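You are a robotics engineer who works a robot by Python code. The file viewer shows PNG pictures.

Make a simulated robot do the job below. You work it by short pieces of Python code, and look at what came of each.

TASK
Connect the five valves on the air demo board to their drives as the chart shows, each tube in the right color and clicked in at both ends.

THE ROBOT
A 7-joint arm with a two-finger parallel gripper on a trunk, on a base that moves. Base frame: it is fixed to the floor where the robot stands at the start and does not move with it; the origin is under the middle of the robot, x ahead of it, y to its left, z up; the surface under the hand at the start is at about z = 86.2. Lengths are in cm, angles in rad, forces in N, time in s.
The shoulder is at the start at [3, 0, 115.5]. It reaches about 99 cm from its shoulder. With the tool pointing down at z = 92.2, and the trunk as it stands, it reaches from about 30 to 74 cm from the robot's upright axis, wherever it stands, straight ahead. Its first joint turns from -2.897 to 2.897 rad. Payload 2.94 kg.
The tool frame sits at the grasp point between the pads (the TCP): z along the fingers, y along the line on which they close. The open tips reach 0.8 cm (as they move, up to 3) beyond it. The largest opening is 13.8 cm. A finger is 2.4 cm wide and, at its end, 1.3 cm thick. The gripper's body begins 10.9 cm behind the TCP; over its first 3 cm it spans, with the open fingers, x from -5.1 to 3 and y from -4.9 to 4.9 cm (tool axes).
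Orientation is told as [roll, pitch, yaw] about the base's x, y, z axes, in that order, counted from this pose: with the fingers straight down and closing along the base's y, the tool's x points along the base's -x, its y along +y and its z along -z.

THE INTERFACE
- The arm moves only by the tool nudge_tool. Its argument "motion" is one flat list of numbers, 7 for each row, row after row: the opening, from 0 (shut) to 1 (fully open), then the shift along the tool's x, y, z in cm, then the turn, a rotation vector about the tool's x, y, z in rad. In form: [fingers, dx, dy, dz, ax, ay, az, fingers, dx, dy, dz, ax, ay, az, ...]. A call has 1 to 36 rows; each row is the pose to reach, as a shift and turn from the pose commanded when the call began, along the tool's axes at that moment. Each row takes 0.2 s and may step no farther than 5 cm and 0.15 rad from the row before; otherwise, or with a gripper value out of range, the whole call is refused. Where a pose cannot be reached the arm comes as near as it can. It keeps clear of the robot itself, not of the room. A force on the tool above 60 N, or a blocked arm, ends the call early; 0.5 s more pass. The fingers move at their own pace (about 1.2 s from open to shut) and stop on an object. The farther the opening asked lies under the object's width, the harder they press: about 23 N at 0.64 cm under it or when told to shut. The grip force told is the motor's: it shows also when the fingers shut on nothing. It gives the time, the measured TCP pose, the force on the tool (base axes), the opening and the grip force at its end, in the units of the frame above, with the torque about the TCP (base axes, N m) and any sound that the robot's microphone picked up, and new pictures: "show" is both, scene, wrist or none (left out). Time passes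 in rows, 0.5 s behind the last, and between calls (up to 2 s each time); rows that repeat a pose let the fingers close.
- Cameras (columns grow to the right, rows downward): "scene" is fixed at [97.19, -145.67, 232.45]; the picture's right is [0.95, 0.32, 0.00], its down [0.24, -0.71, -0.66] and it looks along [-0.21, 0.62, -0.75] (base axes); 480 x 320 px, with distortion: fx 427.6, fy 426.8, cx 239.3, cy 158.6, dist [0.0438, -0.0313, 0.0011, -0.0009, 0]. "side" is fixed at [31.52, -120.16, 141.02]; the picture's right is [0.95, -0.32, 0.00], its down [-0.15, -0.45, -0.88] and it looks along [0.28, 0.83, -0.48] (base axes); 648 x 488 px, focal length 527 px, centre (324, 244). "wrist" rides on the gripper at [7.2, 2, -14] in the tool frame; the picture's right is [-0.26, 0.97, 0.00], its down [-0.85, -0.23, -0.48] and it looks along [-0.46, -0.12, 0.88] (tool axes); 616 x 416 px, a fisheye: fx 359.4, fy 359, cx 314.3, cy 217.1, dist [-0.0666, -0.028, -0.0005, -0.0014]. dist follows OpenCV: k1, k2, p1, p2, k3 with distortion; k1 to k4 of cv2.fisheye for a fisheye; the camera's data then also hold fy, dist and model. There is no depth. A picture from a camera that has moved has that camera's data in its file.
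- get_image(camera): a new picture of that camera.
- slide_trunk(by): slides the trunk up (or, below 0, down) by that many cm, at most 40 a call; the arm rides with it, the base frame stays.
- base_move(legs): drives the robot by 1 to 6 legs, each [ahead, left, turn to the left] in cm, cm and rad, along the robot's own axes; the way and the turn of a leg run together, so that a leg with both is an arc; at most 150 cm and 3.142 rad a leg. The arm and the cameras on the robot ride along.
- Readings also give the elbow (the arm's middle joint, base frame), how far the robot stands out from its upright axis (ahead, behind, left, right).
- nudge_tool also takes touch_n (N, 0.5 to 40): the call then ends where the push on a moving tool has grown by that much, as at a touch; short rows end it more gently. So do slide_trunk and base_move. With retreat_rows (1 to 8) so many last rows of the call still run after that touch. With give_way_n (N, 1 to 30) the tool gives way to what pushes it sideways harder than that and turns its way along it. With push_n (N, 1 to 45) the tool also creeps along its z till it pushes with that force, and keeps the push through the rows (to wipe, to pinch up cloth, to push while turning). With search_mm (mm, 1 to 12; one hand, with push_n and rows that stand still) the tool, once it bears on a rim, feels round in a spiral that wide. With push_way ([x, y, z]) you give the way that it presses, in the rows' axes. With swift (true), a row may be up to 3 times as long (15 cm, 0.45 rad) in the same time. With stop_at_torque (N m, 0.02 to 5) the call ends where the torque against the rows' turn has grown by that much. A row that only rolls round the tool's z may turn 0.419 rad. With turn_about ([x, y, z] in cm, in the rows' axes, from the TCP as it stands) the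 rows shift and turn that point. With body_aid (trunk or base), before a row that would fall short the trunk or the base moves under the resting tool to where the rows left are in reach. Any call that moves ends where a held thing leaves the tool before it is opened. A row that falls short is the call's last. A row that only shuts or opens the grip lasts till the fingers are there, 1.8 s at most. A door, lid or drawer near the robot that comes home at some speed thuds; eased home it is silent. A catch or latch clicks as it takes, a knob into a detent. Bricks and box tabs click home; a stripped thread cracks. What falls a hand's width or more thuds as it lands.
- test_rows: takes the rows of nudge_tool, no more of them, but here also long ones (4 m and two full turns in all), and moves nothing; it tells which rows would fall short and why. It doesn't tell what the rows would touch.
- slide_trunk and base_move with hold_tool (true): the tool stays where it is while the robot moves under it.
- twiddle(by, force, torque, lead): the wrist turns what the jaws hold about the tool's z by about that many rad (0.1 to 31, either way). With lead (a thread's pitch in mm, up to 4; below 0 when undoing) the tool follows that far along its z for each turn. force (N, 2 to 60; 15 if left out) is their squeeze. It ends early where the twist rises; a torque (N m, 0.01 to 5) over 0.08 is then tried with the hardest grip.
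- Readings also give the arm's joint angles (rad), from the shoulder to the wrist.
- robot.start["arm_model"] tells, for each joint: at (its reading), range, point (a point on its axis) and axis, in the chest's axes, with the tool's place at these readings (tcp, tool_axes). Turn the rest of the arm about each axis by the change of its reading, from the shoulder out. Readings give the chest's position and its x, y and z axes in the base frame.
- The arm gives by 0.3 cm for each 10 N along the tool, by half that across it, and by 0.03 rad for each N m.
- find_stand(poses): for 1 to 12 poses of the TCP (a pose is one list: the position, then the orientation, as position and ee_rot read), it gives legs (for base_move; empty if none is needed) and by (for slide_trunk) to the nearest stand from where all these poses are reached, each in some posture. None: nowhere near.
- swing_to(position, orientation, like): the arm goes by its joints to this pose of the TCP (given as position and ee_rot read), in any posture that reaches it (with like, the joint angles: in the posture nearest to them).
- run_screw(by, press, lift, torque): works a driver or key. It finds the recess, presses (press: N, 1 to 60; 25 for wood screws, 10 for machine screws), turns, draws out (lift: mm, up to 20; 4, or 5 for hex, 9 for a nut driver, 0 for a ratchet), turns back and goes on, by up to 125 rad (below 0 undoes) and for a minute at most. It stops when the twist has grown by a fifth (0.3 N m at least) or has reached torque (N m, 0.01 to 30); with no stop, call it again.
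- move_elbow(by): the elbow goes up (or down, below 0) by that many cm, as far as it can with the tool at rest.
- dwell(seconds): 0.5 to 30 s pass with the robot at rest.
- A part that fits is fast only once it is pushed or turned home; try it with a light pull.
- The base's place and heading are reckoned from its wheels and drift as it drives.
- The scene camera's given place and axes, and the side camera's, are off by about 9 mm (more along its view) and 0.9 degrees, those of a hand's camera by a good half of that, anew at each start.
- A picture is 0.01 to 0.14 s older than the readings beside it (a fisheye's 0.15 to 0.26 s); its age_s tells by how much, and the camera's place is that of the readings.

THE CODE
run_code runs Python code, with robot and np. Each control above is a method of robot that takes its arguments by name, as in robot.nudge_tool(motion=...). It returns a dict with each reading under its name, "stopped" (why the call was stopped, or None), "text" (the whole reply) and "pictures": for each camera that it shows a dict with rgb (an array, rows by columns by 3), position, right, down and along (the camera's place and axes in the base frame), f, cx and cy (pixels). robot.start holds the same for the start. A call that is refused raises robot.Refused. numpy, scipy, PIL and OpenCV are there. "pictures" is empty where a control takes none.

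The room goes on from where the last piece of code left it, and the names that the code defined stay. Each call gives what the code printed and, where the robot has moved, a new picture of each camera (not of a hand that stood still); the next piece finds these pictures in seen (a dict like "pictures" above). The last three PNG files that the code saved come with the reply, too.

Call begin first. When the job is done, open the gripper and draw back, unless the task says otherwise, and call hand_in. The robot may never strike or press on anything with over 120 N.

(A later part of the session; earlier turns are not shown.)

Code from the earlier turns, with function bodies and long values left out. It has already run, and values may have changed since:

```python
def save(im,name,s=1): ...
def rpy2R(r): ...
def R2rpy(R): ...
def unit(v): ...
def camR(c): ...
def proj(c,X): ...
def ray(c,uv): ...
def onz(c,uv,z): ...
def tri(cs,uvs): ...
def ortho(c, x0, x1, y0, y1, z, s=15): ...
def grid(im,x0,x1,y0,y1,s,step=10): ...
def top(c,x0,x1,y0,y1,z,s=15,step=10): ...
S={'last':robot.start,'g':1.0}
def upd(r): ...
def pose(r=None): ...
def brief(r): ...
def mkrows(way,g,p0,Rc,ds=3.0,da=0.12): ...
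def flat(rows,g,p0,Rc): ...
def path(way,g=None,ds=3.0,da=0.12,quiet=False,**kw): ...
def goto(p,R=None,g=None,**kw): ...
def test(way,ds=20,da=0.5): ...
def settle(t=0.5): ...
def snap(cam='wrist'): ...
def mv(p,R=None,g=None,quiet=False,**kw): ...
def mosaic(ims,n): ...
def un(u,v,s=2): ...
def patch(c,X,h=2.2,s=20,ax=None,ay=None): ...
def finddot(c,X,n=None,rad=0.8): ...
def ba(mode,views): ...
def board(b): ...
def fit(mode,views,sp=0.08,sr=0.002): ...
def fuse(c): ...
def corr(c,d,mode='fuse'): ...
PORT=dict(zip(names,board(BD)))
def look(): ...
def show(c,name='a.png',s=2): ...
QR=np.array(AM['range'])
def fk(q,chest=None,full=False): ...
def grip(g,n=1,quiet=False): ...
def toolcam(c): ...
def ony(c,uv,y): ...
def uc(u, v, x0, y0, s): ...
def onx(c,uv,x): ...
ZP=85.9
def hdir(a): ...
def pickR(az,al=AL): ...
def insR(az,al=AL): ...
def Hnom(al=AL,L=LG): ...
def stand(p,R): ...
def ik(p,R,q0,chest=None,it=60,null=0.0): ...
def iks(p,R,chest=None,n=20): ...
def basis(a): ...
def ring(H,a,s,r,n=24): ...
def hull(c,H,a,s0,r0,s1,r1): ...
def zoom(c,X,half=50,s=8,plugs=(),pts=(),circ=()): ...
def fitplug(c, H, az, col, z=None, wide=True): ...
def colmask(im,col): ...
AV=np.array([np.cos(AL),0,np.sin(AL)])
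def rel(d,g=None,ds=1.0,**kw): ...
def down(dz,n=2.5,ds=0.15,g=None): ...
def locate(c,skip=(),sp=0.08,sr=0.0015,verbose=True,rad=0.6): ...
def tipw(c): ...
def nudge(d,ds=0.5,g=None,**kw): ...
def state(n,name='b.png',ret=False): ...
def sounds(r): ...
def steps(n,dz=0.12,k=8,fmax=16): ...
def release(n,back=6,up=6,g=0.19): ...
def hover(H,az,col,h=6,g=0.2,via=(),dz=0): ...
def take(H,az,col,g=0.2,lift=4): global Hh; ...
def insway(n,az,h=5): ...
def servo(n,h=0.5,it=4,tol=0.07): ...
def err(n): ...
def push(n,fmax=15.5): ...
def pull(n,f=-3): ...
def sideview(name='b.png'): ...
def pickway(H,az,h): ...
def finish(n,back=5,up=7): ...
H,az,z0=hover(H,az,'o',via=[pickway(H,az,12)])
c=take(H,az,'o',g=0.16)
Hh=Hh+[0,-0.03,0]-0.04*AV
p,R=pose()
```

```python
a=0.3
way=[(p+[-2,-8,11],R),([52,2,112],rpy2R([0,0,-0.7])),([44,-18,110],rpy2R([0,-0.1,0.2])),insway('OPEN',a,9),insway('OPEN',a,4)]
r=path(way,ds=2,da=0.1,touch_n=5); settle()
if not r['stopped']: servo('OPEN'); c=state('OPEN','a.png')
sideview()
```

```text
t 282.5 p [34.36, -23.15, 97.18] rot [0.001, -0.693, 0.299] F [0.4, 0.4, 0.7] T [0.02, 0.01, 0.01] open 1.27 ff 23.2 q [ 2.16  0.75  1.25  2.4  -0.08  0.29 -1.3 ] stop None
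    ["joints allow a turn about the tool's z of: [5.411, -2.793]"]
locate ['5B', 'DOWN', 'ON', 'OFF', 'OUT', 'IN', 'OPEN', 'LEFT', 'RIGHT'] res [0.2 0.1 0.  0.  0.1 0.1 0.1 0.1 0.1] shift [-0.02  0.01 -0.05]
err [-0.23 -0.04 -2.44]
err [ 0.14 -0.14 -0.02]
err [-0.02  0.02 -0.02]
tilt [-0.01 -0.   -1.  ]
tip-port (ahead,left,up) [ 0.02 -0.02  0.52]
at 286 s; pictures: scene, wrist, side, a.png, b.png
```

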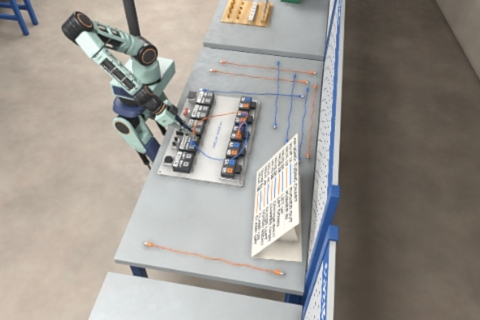

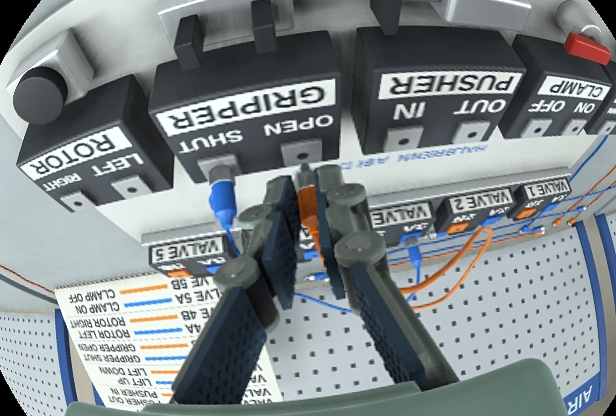

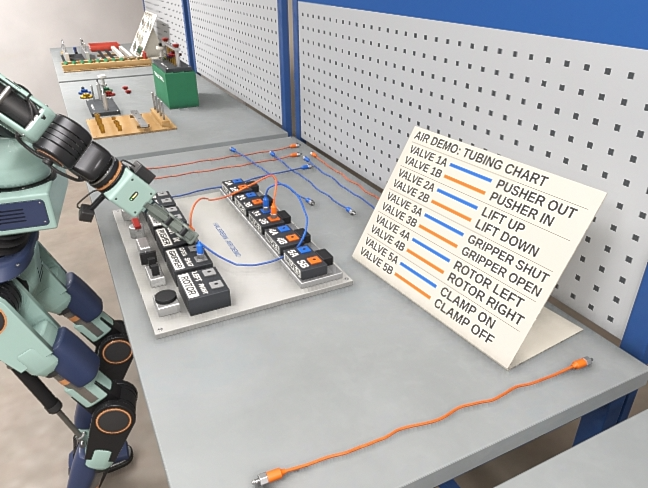

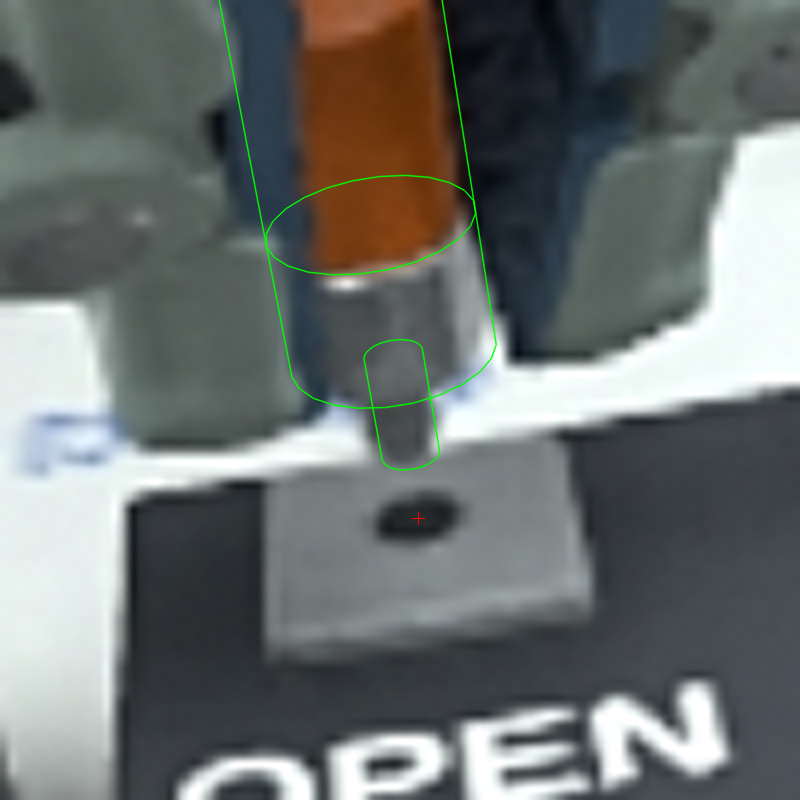

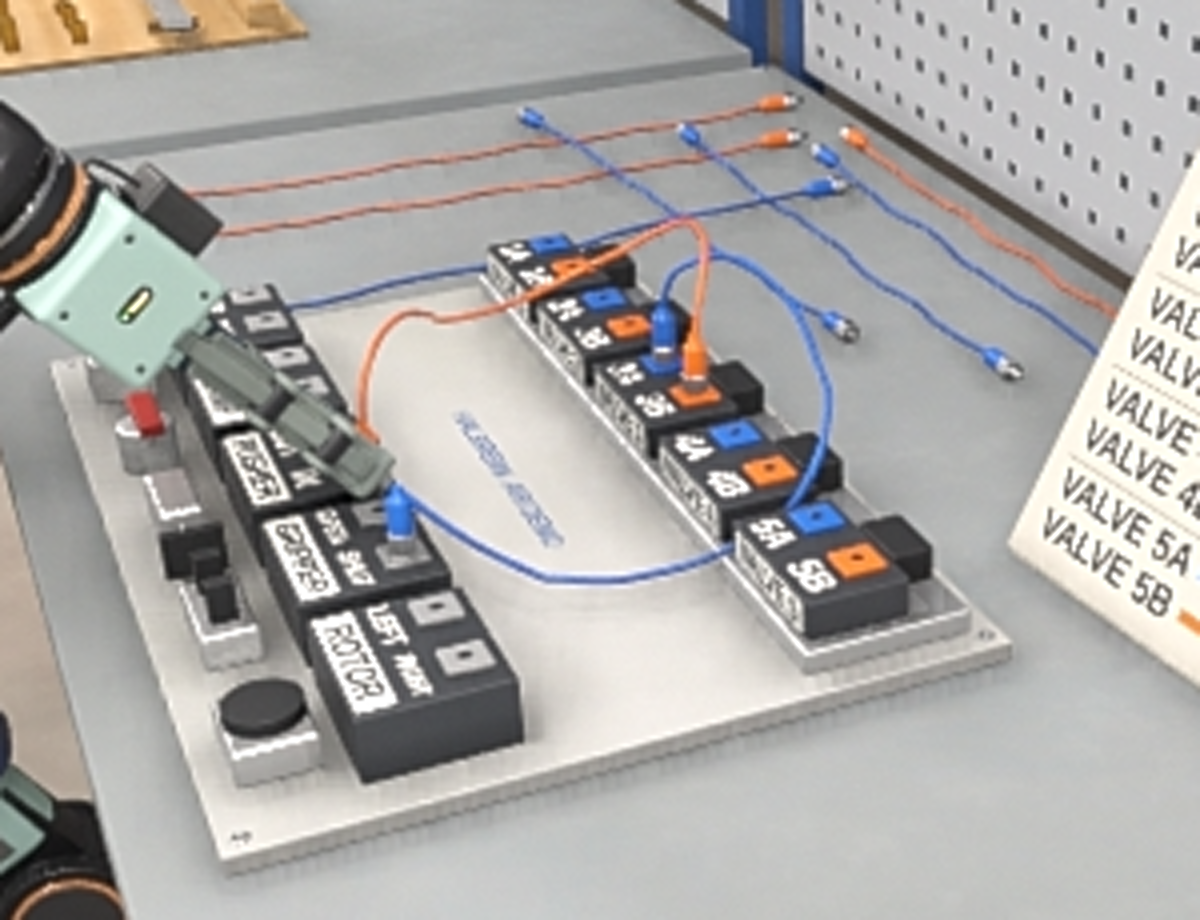

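```python
if finish('OPEN',back=4,up=4):
    c=look(); save(zoom(c,PORT['SHUT']+[0,0,3],half=90,s=5),'c.png'); sideview()
```

```text
touch [-0.03 -0.05 -0.12] [-1.39, -0.19, -1.27] []
[-0.01 -0.05 -0.12] F [-3.28  0.97  2.49] 1.27 []
[-0.01 -0.05 -0.18] F [-3.33  0.38  3.66] 1.27 []
[ 0.07 -0.05 -0.21] F [-3.09  0.54  5.49] 1.27 []
[ 0.07 -0.06 -0.3 ] F [-2.9   1.37  5.44] 1.27 []
[ 0.08 -0.05 -0.34] F [-2.88  0.75  7.3 ] 1.27 []
[ 0.08 -0.05 -0.41] F [-2.75  0.87  9.13] 1.27 []
[ 0.08 -0.05 -0.48] F [-1.39  0.67 11.9 ] 1.27 []
[ 0.1  -0.06 -0.78] F [-2.35  2.28  9.02] 1.27 ['heard: snap']
[ 0.09 -0.04 -0.87] F [-0.54  0.95 11.37] 1.27 []
tip-port (ahead,left,up) [ 0.1  -0.03 -0.87]
pull 0 [ 0.09 -0.04 -0.87] F [-0.21  0.18 -3.49] 1.27 []
t 301.3 p [31.65, -23.97, 100.17] rot [0.0, -0.692, 0.3] F [0.1, -0.2, -0.4] T [0.03, 0.01, 0.03] open 2.64 ff 0.0 q [ 2.35  0.72  1.39  2.4  -0.07  0.42 -1.32] stop None
    ["joints allow a turn about the tool's z of: [5.236, -2.618]"]
OPEN DONE
at 301 s; pictures: scene, wrist, side, a.png, c.png, b.png
```

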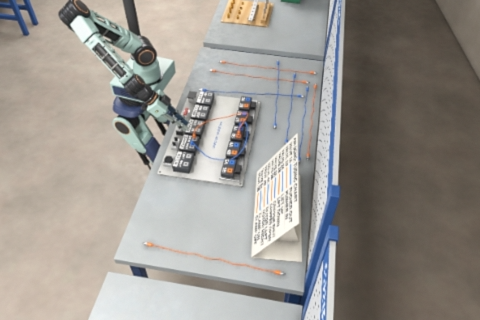

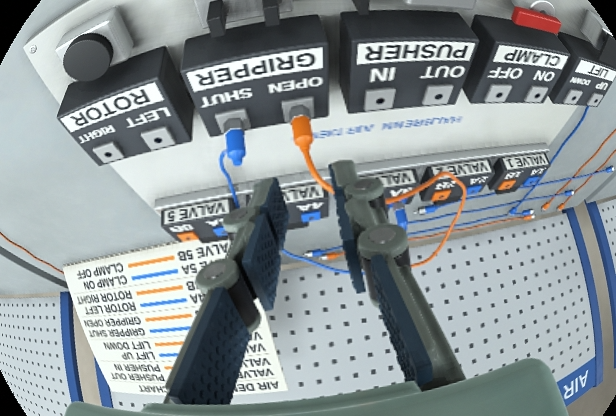

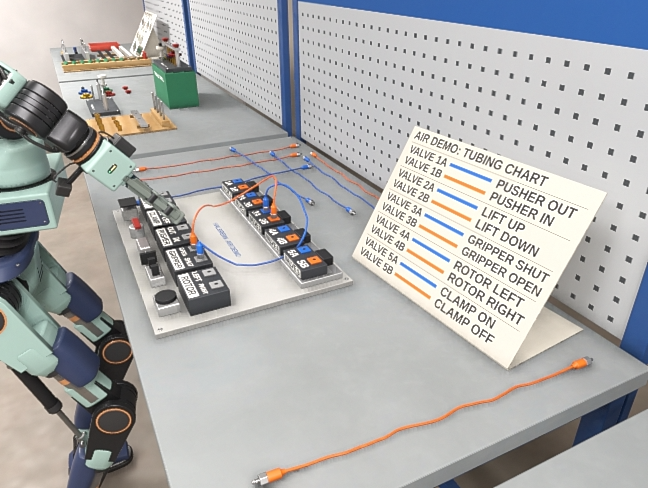

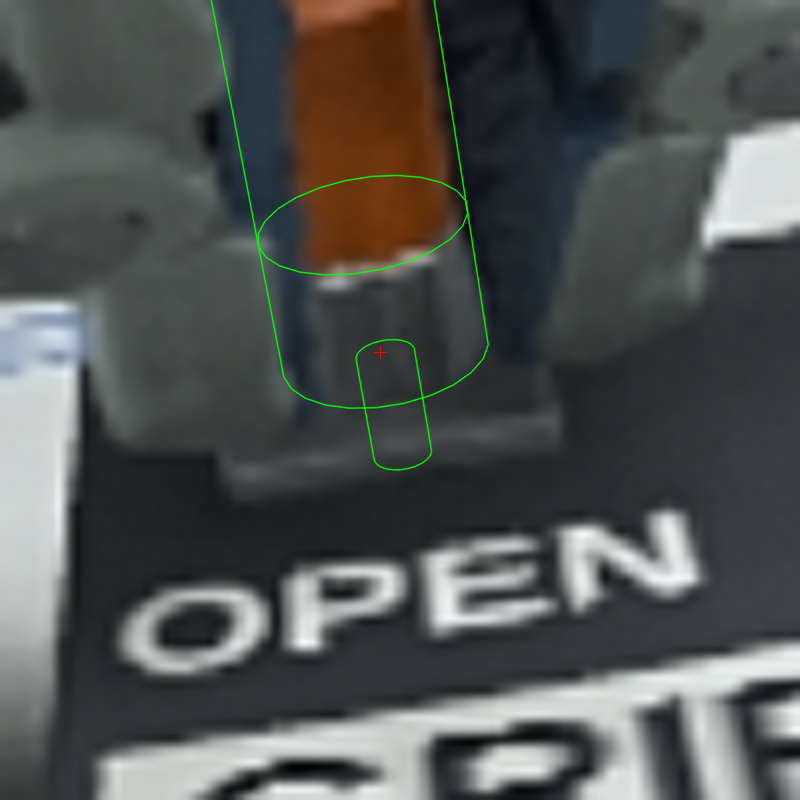

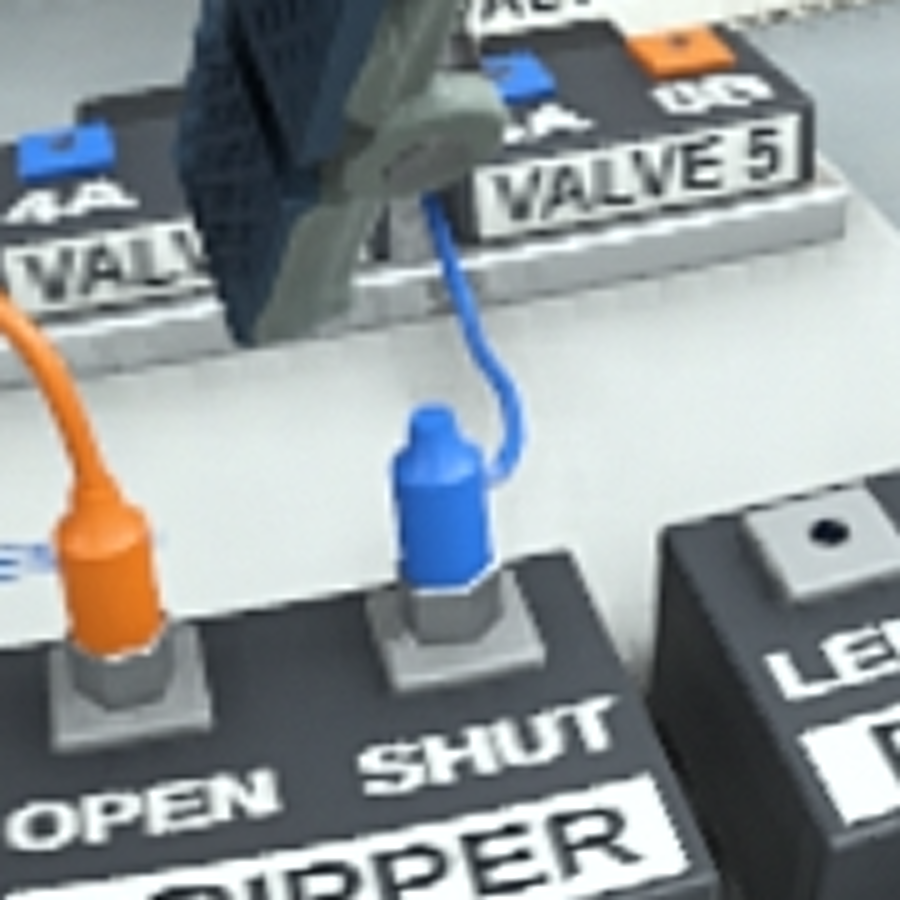

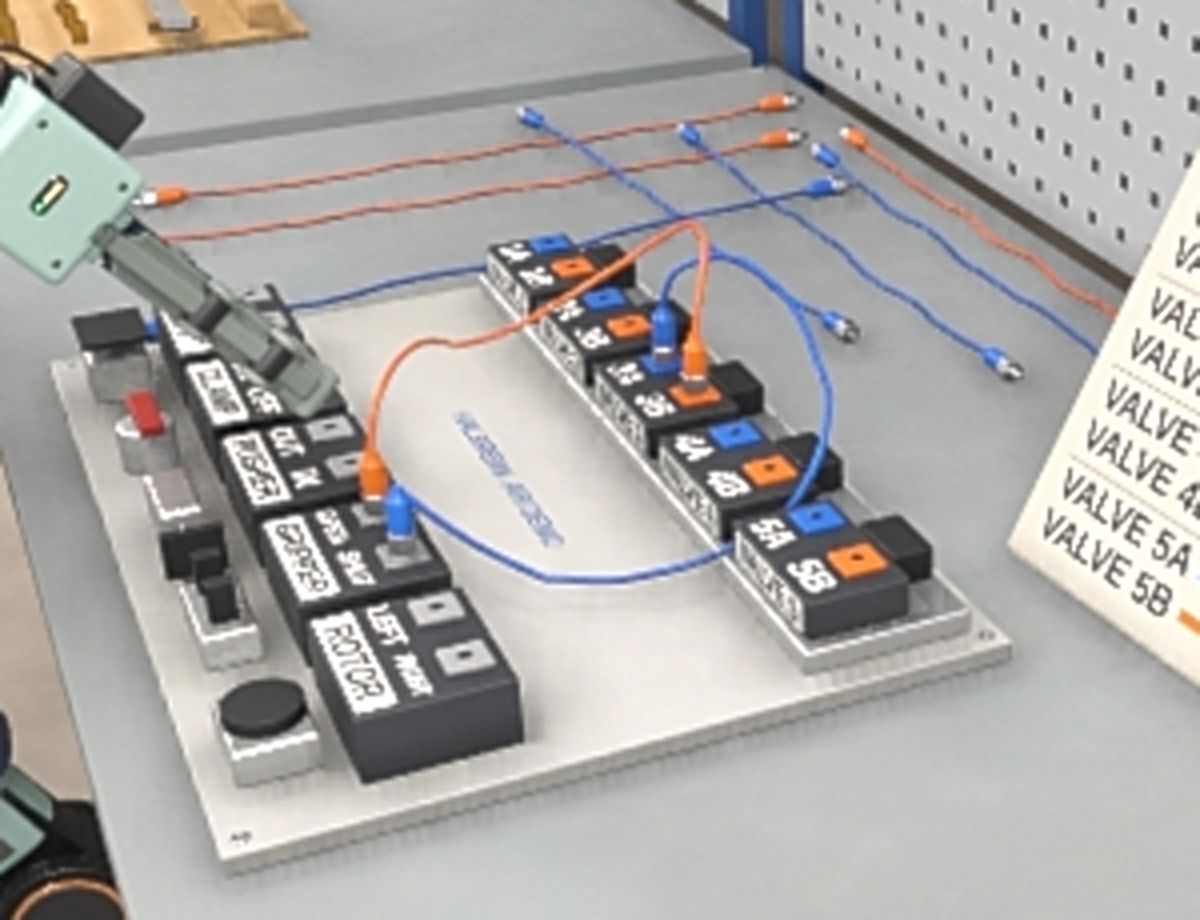

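```python
H=np.array([68.3,0.7,ZP]); az=-1.38
p,R=pose()
via=[(p+[2,0,8],R),([44,-10,115],rpy2R([0,0,0.4])),([58,6,110],rpy2R([0,0.3,1.4])),pickway(H,az,14)]
print(test(via+[pickway(H,az,0)]))
H,az,z0=hover(H,az,'b',via=via); brief(S['last']); print(S['last']['elbow']); save(z0,'b.png')
```

```text
every row is in reach
hover fit [68.24  0.84 85.9 ] -1.331 490
t 307.8 p [67.73, 3.59, 93.93] rot [-0.001, 0.875, 1.764] F [-0.2, 0.6, 0.3] T [-0.03, 0.01, -0.04] open 2.71 ff 0.0 q [ 2.34 -1.35  2.13  1.02  0.13  1.16 -1.47] stop None
    ['mean force: [0.18, 0.04, -0.32]']
[29.96, 23.4, 121.4]
at 308 s; pictures: scene, wrist, side, b.png
```

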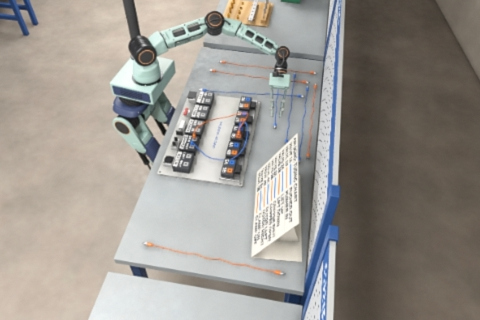

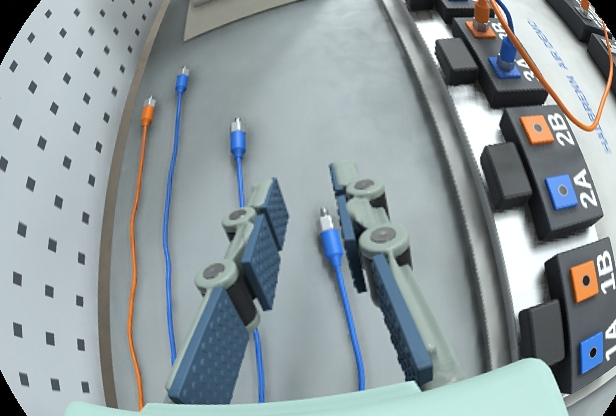

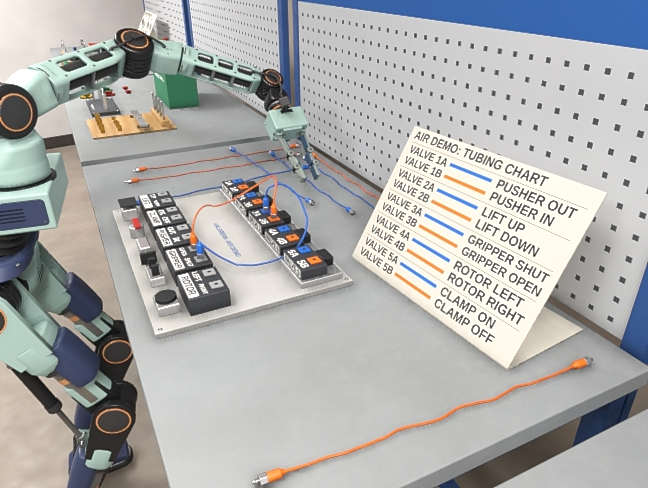

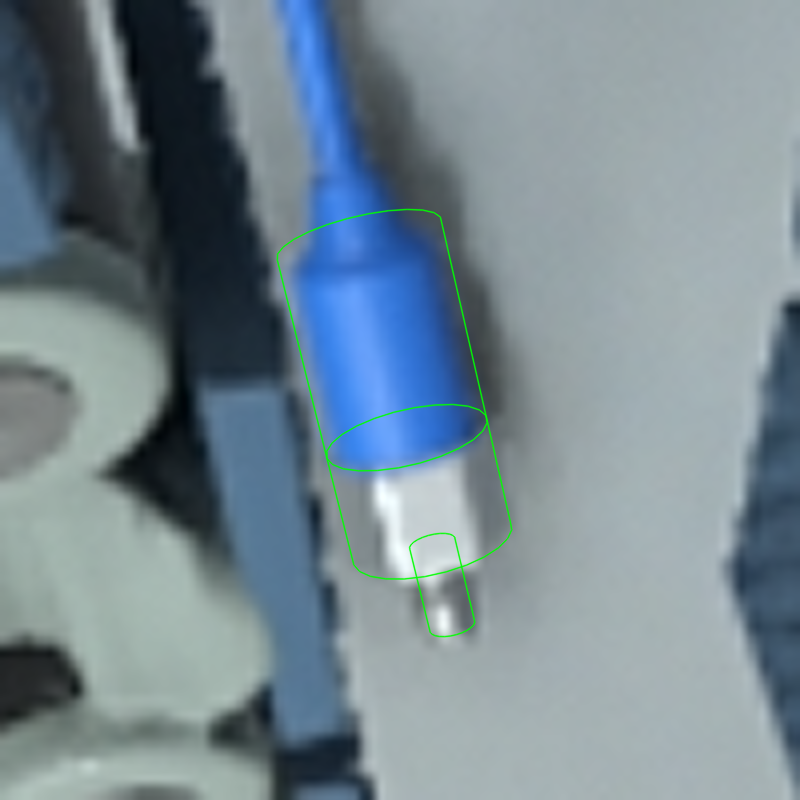

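```python
def repost(p,R,q3=0.0,like=None):
    p=np.array(p,float)
    if like is None:
        W=p-R[:,2]*27.2; q0=np.array([-np.arctan2(W[1],W[0]-3),0.5,q3,1.6,0,1.0,0.]); q0[6]=-R2rpy(R)[2]-q0[0]
        like,e=ik(p,R,np.clip(q0,QR[:,0]+.1,QR[:,1]-.1)); print('like',like,e)
    r=upd(robot.swing_to(position=list(map(float,p)),orientation=list(map(float,R2rpy(R))),like=list(map(float,like)))); r=settle(); brief(r); return r
path([pickway(H,az,14),([45,12,118],rpy2R([0,0.1,1.0]))]); settle()
repost([45,12,118],rpy2R([0,0.1,1.0]))
```

```text
t 310.8 p [44.92, 12.46, 118.0] rot [0.001, 0.096, 1.004] F [0.4, -0.6, 0.1] T [0.01, 0.01, 0.0] open 2.71 ff 0.0 q [ 1.87 -0.47  1.84  1.6   0.37  1.47 -1.06] stop None
    ["joints allow a turn about the tool's z of: [4.538, -2.094]"]
like [-0.34  0.21 -0.02  1.59 -0.06  1.41 -0.67] 0.0005696457290950919
t 316.6 p [44.93, 11.92, 118.15] rot [0.006, 0.098, 0.997] F [-1.0, -0.2, 0.7] T [0.01, 0.0, 0.01] open 2.71 ff 0.0 q [-0.3   0.21  0.02  1.59 -0.06  1.42 -0.67] stop None
    ['mean force: [-0.15, -0.29, -0.11]']
at 317 s; pictures: scene, wrist, side
```

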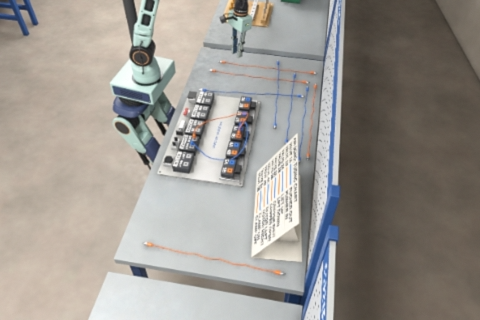

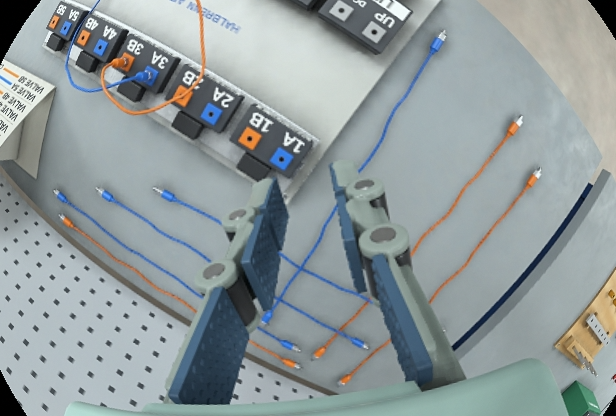

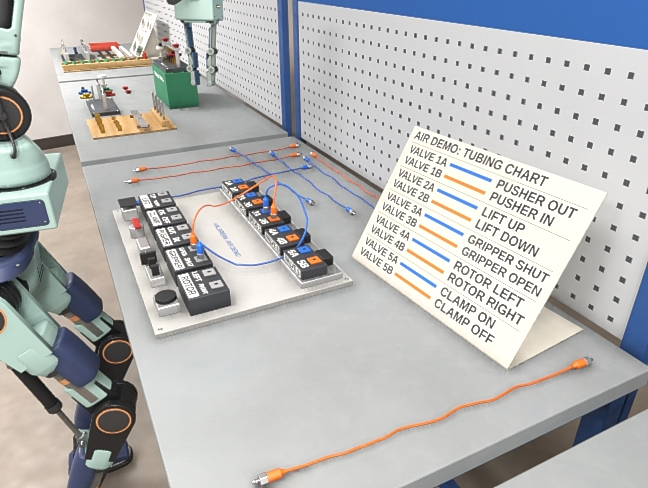

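```python
HOFF=np.array([-0.06,-0.03,0.22])-0.03*AV
H,az,z0=hover(H,az,'b',via=[pickway(H,az,14)]); c=take(H,az,'b'); brief(S['last'])
p,R=pose(); a=-0.2
way=[(p+[-2,0,10],R),([56,4,107],rpy2R([0,0,0.8])),insway('2A',a,10),insway('2A',a,4)]
print(test(way+[insway('2A',a,0)]))
```

```text
hover fit [68.13  0.78 85.9 ] -1.341 493
near fit [68.14  0.85 85.9 ] -1.312 731
down: z-nom 0.05 touch Ht [ 0.62 -0.09  3.73] along err 0.17 daz 0.02 811
down: z-nom 0.04 touch Ht [0.48 0.11 3.55] along err -0.06 daz 0.02 836
opening 1.29 23.3
t 331.7 p [67.53, 4.02, 91.89] rot [-0.001, 0.874, 1.805] F [0.4, 0.3, -0.6] T [0.01, 0.02, 0.01] open 1.29 ff 23.3 q [-0.44  1.14 -0.12  1.06 -0.8   1.23 -1.02] stop None
    ['mean force: [-0.11, 0.26, -0.4]']
every row is in reach
at 332 s; pictures: scene, wrist, side, a.png
```

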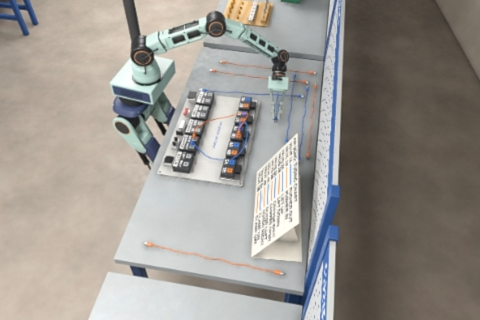

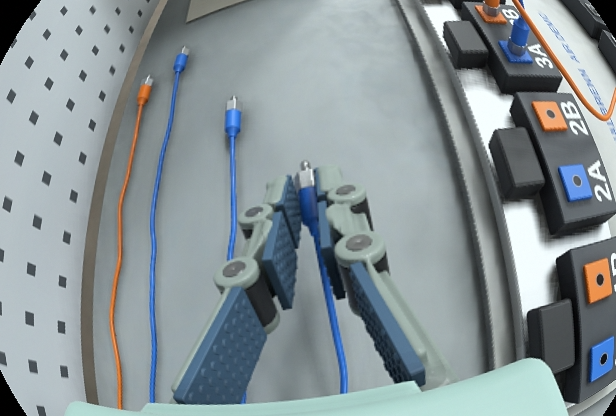

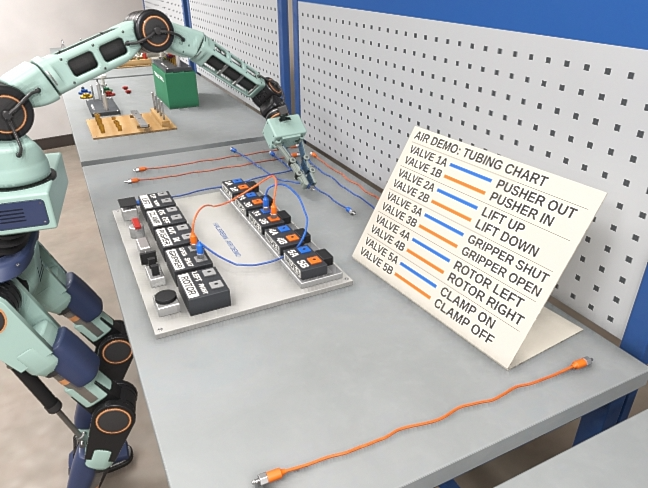

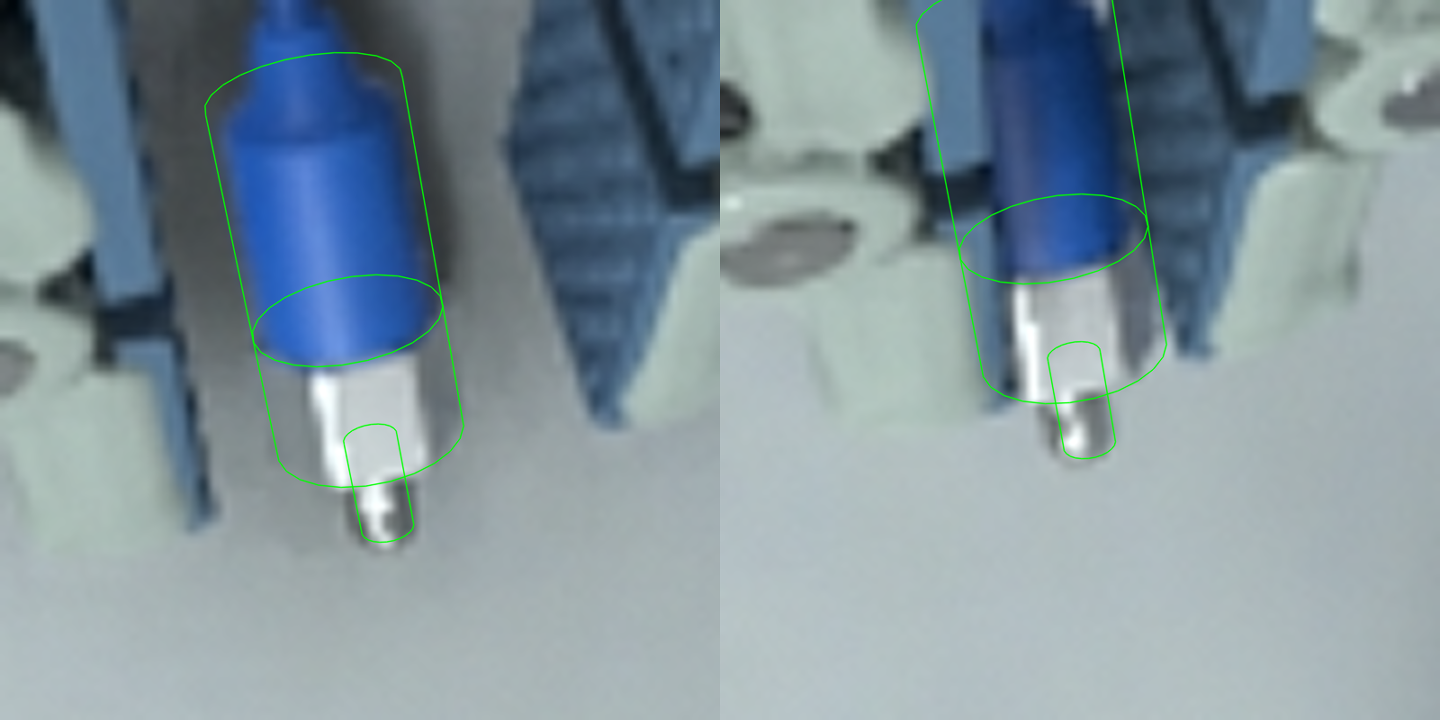

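```python
Hh=Hh+[0,0.06,0]
def carry(way,n):
    r=path(way,ds=2,da=0.1,touch_n=5); settle()
    if not r['stopped']: servo(n); state(n,'a.png')
    sideview()
carry(way,'2A')
```

```text
t 345.9 p [50.28, 1.36, 97.32] rot [0.0, -0.693, -0.201] F [-0.8, -0.1, -0.3] T [0.03, 0.01, 0.01] open 1.29 ff 22.5 q [-1.13  0.55 -1.09  2.44 -0.66 -0.31  1.17] stop None
    ["joints allow a turn about the tool's z of: [4.887, -5.411]"]
locate ['1A', '1B', '2A', '4A', '4B', '5A'] res [0.1 0.  0.1 0.1 0.1 0.1] shift [-0.01 -0.06 -0.13]
err [ 0.07  0.14 -2.52]
err [-0.08 -0.11  0.  ]
err [-0.01  0.02 -0.01]
tilt [-0.01  0.   -1.  ]
tip-port (ahead,left,up) [ 0.01 -0.03  0.51]
at 350 s; pictures: scene, wrist, side, a.png, b.png
```

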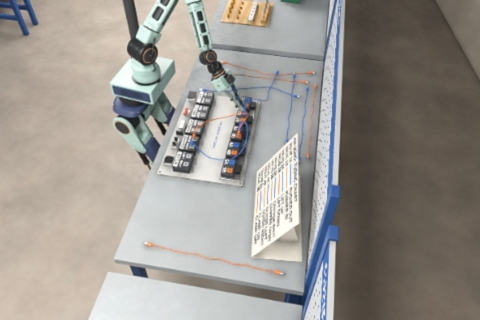

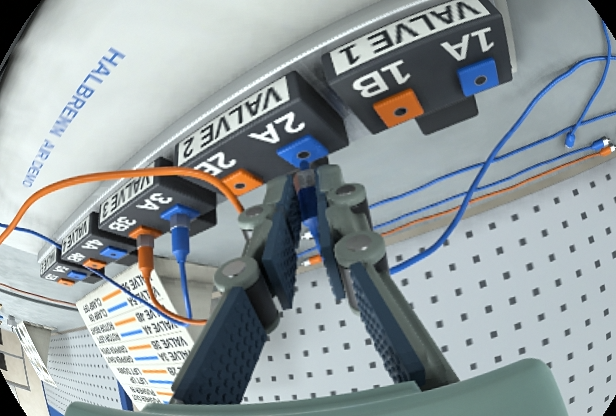

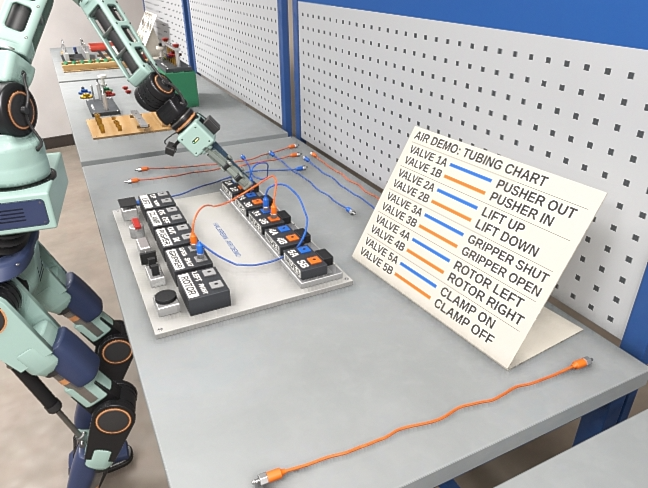

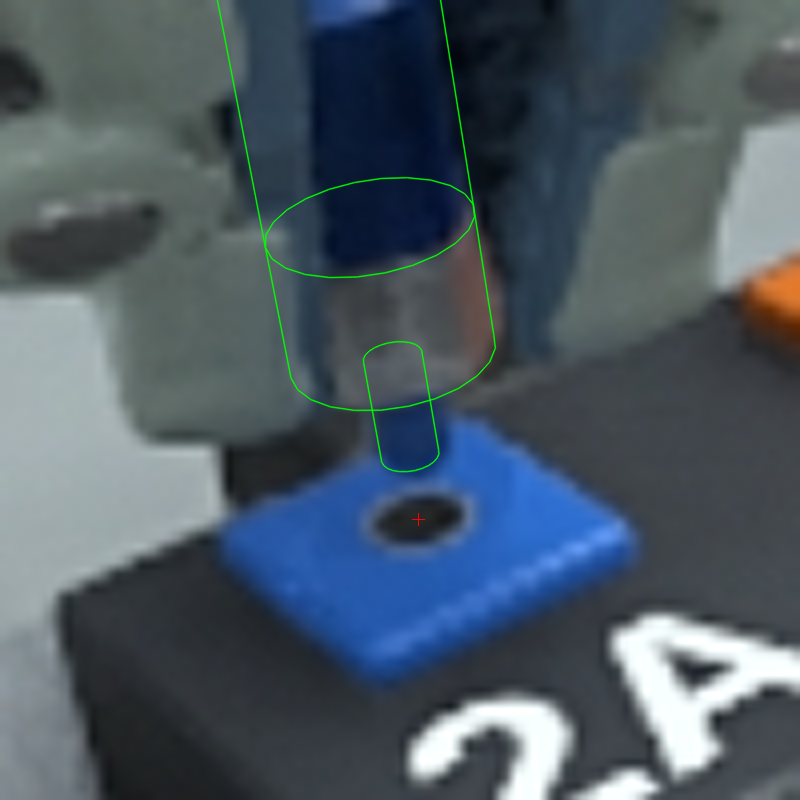

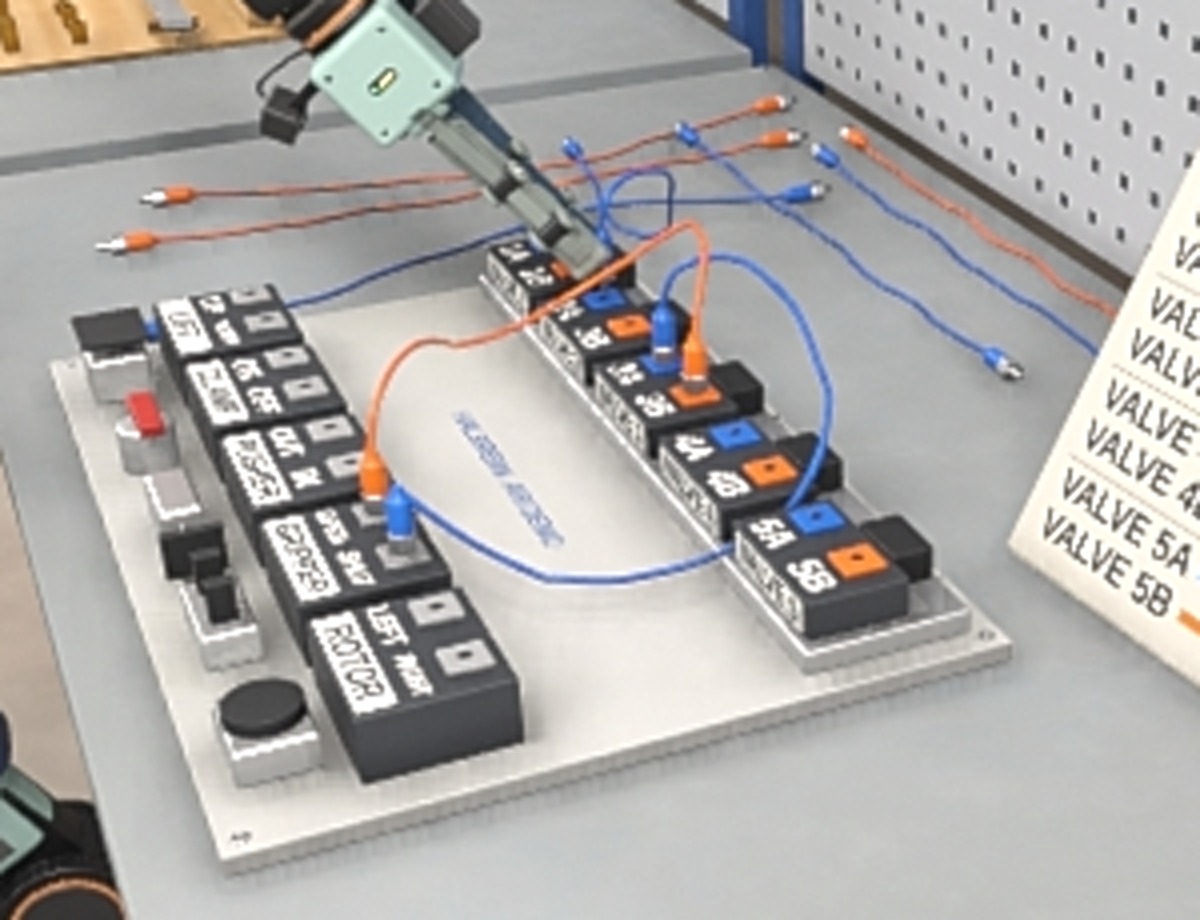

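```python
Hh=Hh-[0,0.06,0]; servo('2A')
if finish('2A'):
    mv([48,28,112],rpy2R([0,0.1,-0.3]),g=0.8); c=locate(look()); save(top(c,15,88,-10,60,ZP,17,5),'b.png')
```

```text
locate ['1A', '1B', '4A'] res [0.1 0.1 0.1] shift [ 0.07 -0.01 -0.1 ]
err [-0.    0.08 -0.01]
err [-0.05 -0.05 -0.01]
tilt [-0.01  0.   -1.  ]
touch [ 0.05  0.04 -0.12] [0.74, 0.1, -0.23] []
[ 0.05  0.04 -0.11] F [ 0.12 -0.23  2.75] 1.29 []
[ 0.05  0.03 -0.2 ] F [-0.6   0.02  5.77] 1.29 []
[ 0.05  0.03 -0.23] F [-0.62 -0.31  6.5 ] 1.29 []
[ 0.04  0.03 -0.27] F [-0.96 -0.28  7.85] 1.29 []
[ 0.08  0.01 -0.31] F [-0.61 -0.05  8.75] 1.29 []
[ 0.18 -0.01 -0.41] F [-0.46  0.91 11.96] 1.29 []
[ 0.25 -0.05 -0.46] F [-0.14  1.04 13.92] 1.29 []
[ 0.19 -0.04 -0.71] F [ 1.25  0.64 10.86] 1.29 []
[ 0.17 -0.04 -0.83] F [ 0.06 -0.03 11.78] 1.29 ['heard: snap']
tip-port (ahead,left,up) [ 0.14 -0.1  -0.83]
pull 2 [ 0.02 -0.02 -0.81] F [ 0.4  -2.29 -6.08] 1.29 []
t 368.3 p [47.27, 2.15, 104.3] rot [-0.002, -0.692, -0.2] F [-1.4, -0.1, 0.5] T [0.03, -0.03, 0.0] open 2.61 ff 0.0 q [-1.62  0.26 -1.51  2.48 -0.63 -0.01  1.03] stop None
    ["joints allow a turn about the tool's z of: [4.014, -5.061]"]
2A DONE
t 371.0 p [48.03, 27.9, 112.02] rot [0.008, 0.097, -0.299] F [0.5, 0.5, 0.1] T [-0.01, 0.01, 0.02] open 11.0 ff 0.0 q [-0.94  0.57 -0.66  1.36  0.41  1.41  0.56] stop None
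    ['mean force: [-0.23, -0.32, -0.23]']
no ports seen
at 371 s; pictures: scene, wrist, side, a.png, b.png
```

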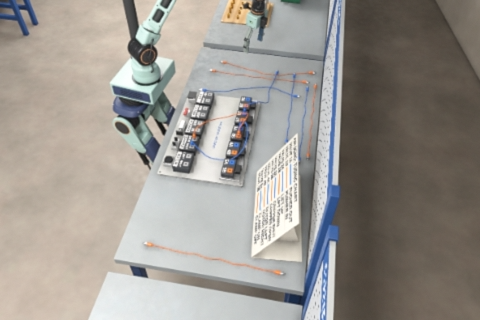

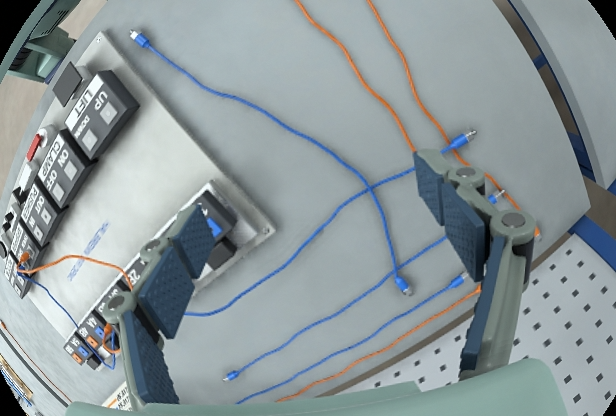

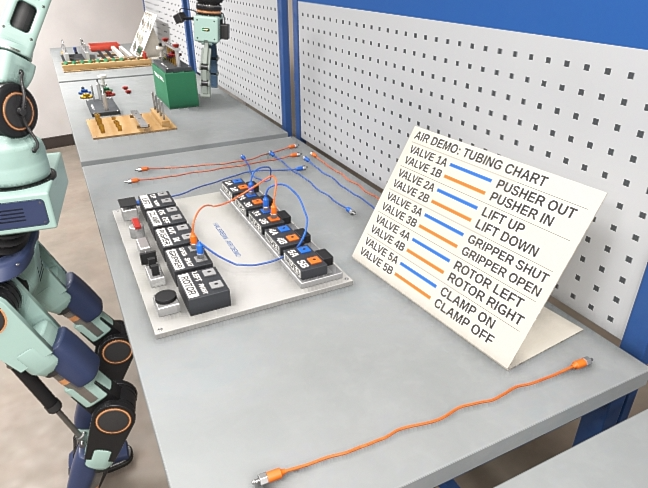

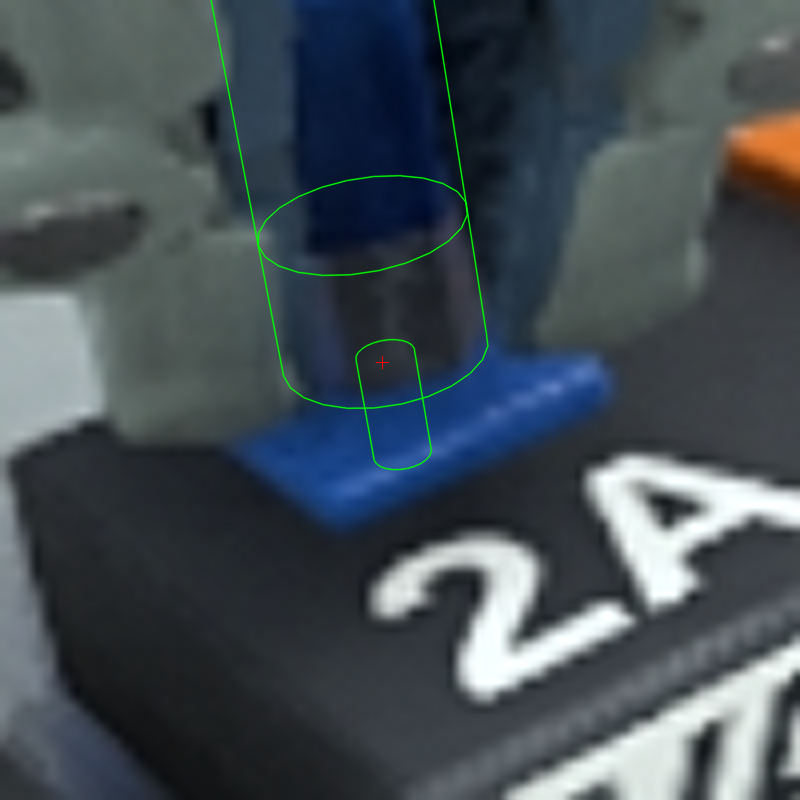

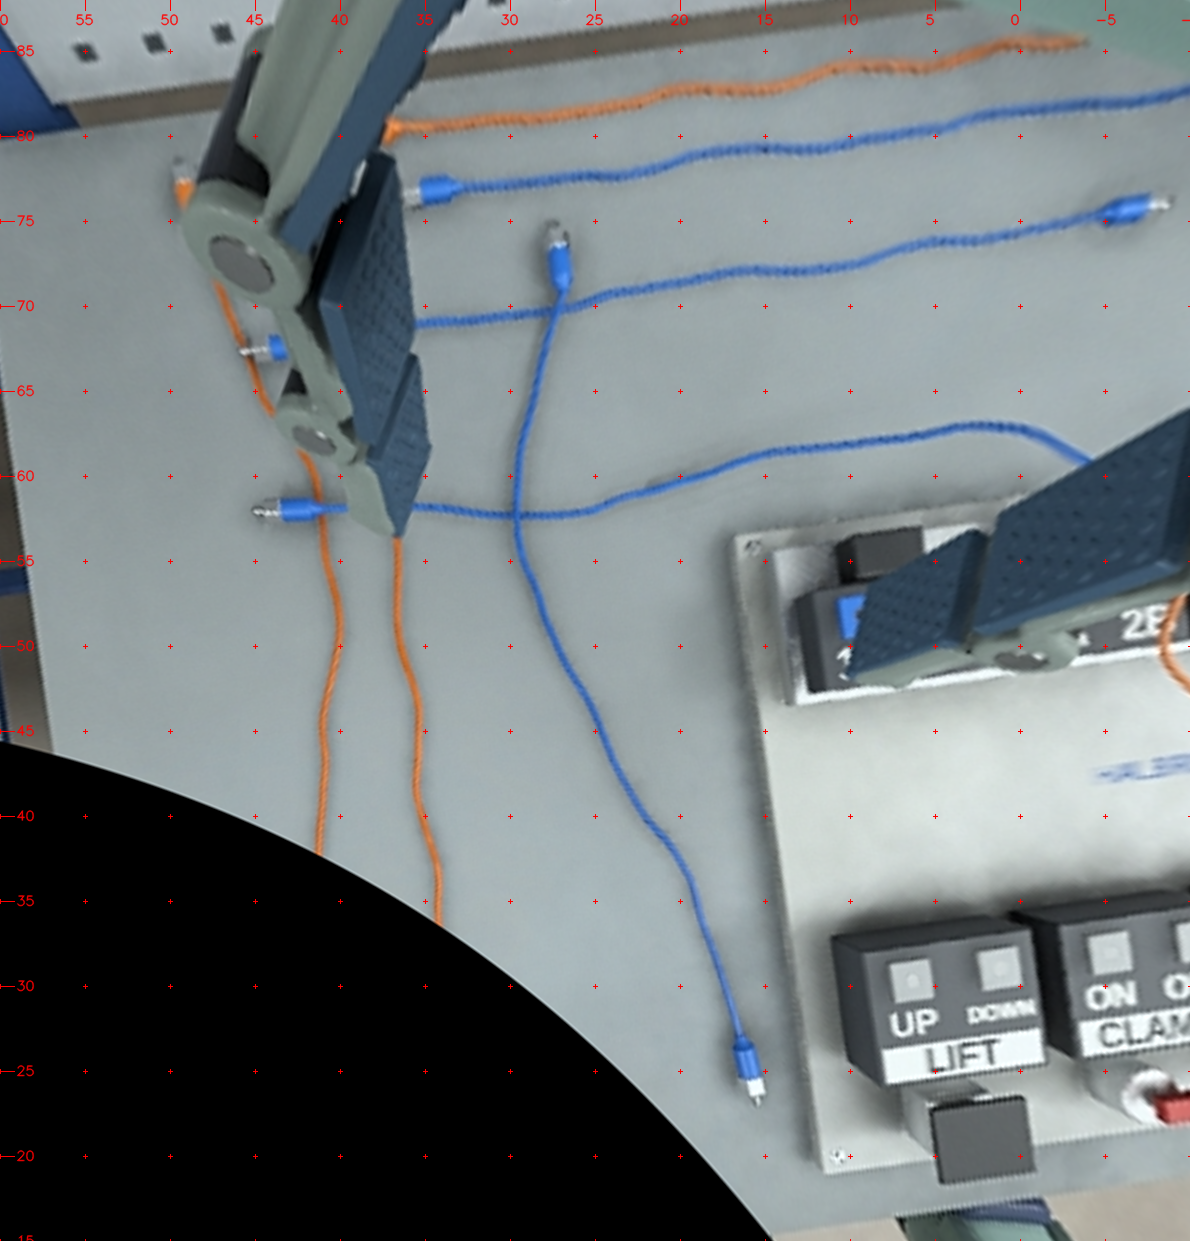

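```python
H,az,sc=fitplug(c,np.array([58,44.3,ZP]),1.6,'b'); print(H,az)
mv([60,33,93],rpy2R([0,0.4,-1.2]),g=1.0); c=look(); show(c,'a.png')
save(mosaic([zoom(c,[57.7,29.6,85.5],half=30,s=10),zoom(c,[58,41.2,85.5],half=30,s=10),zoom(c,[69.8,27.2,85.5],half=30,s=10)],3),'b.png')
```

```text
[57.93 44.32 85.9 ] 1.6305621432709099
t 373.5 p [60.01, 32.98, 93.05] rot [-0.001, 0.396, -1.197] F [0.6, 0.3, -0.4] T [0.0, 0.02, -0.01] open 13.83 ff 0.1 q [-0.62  1.09 -0.55  1.03  0.93  1.29  1.17] stop None
    ['mean force: [0.5, 0.05, -0.13]']
at 373 s; pictures: scene, wrist, side, a.png, b.png
```

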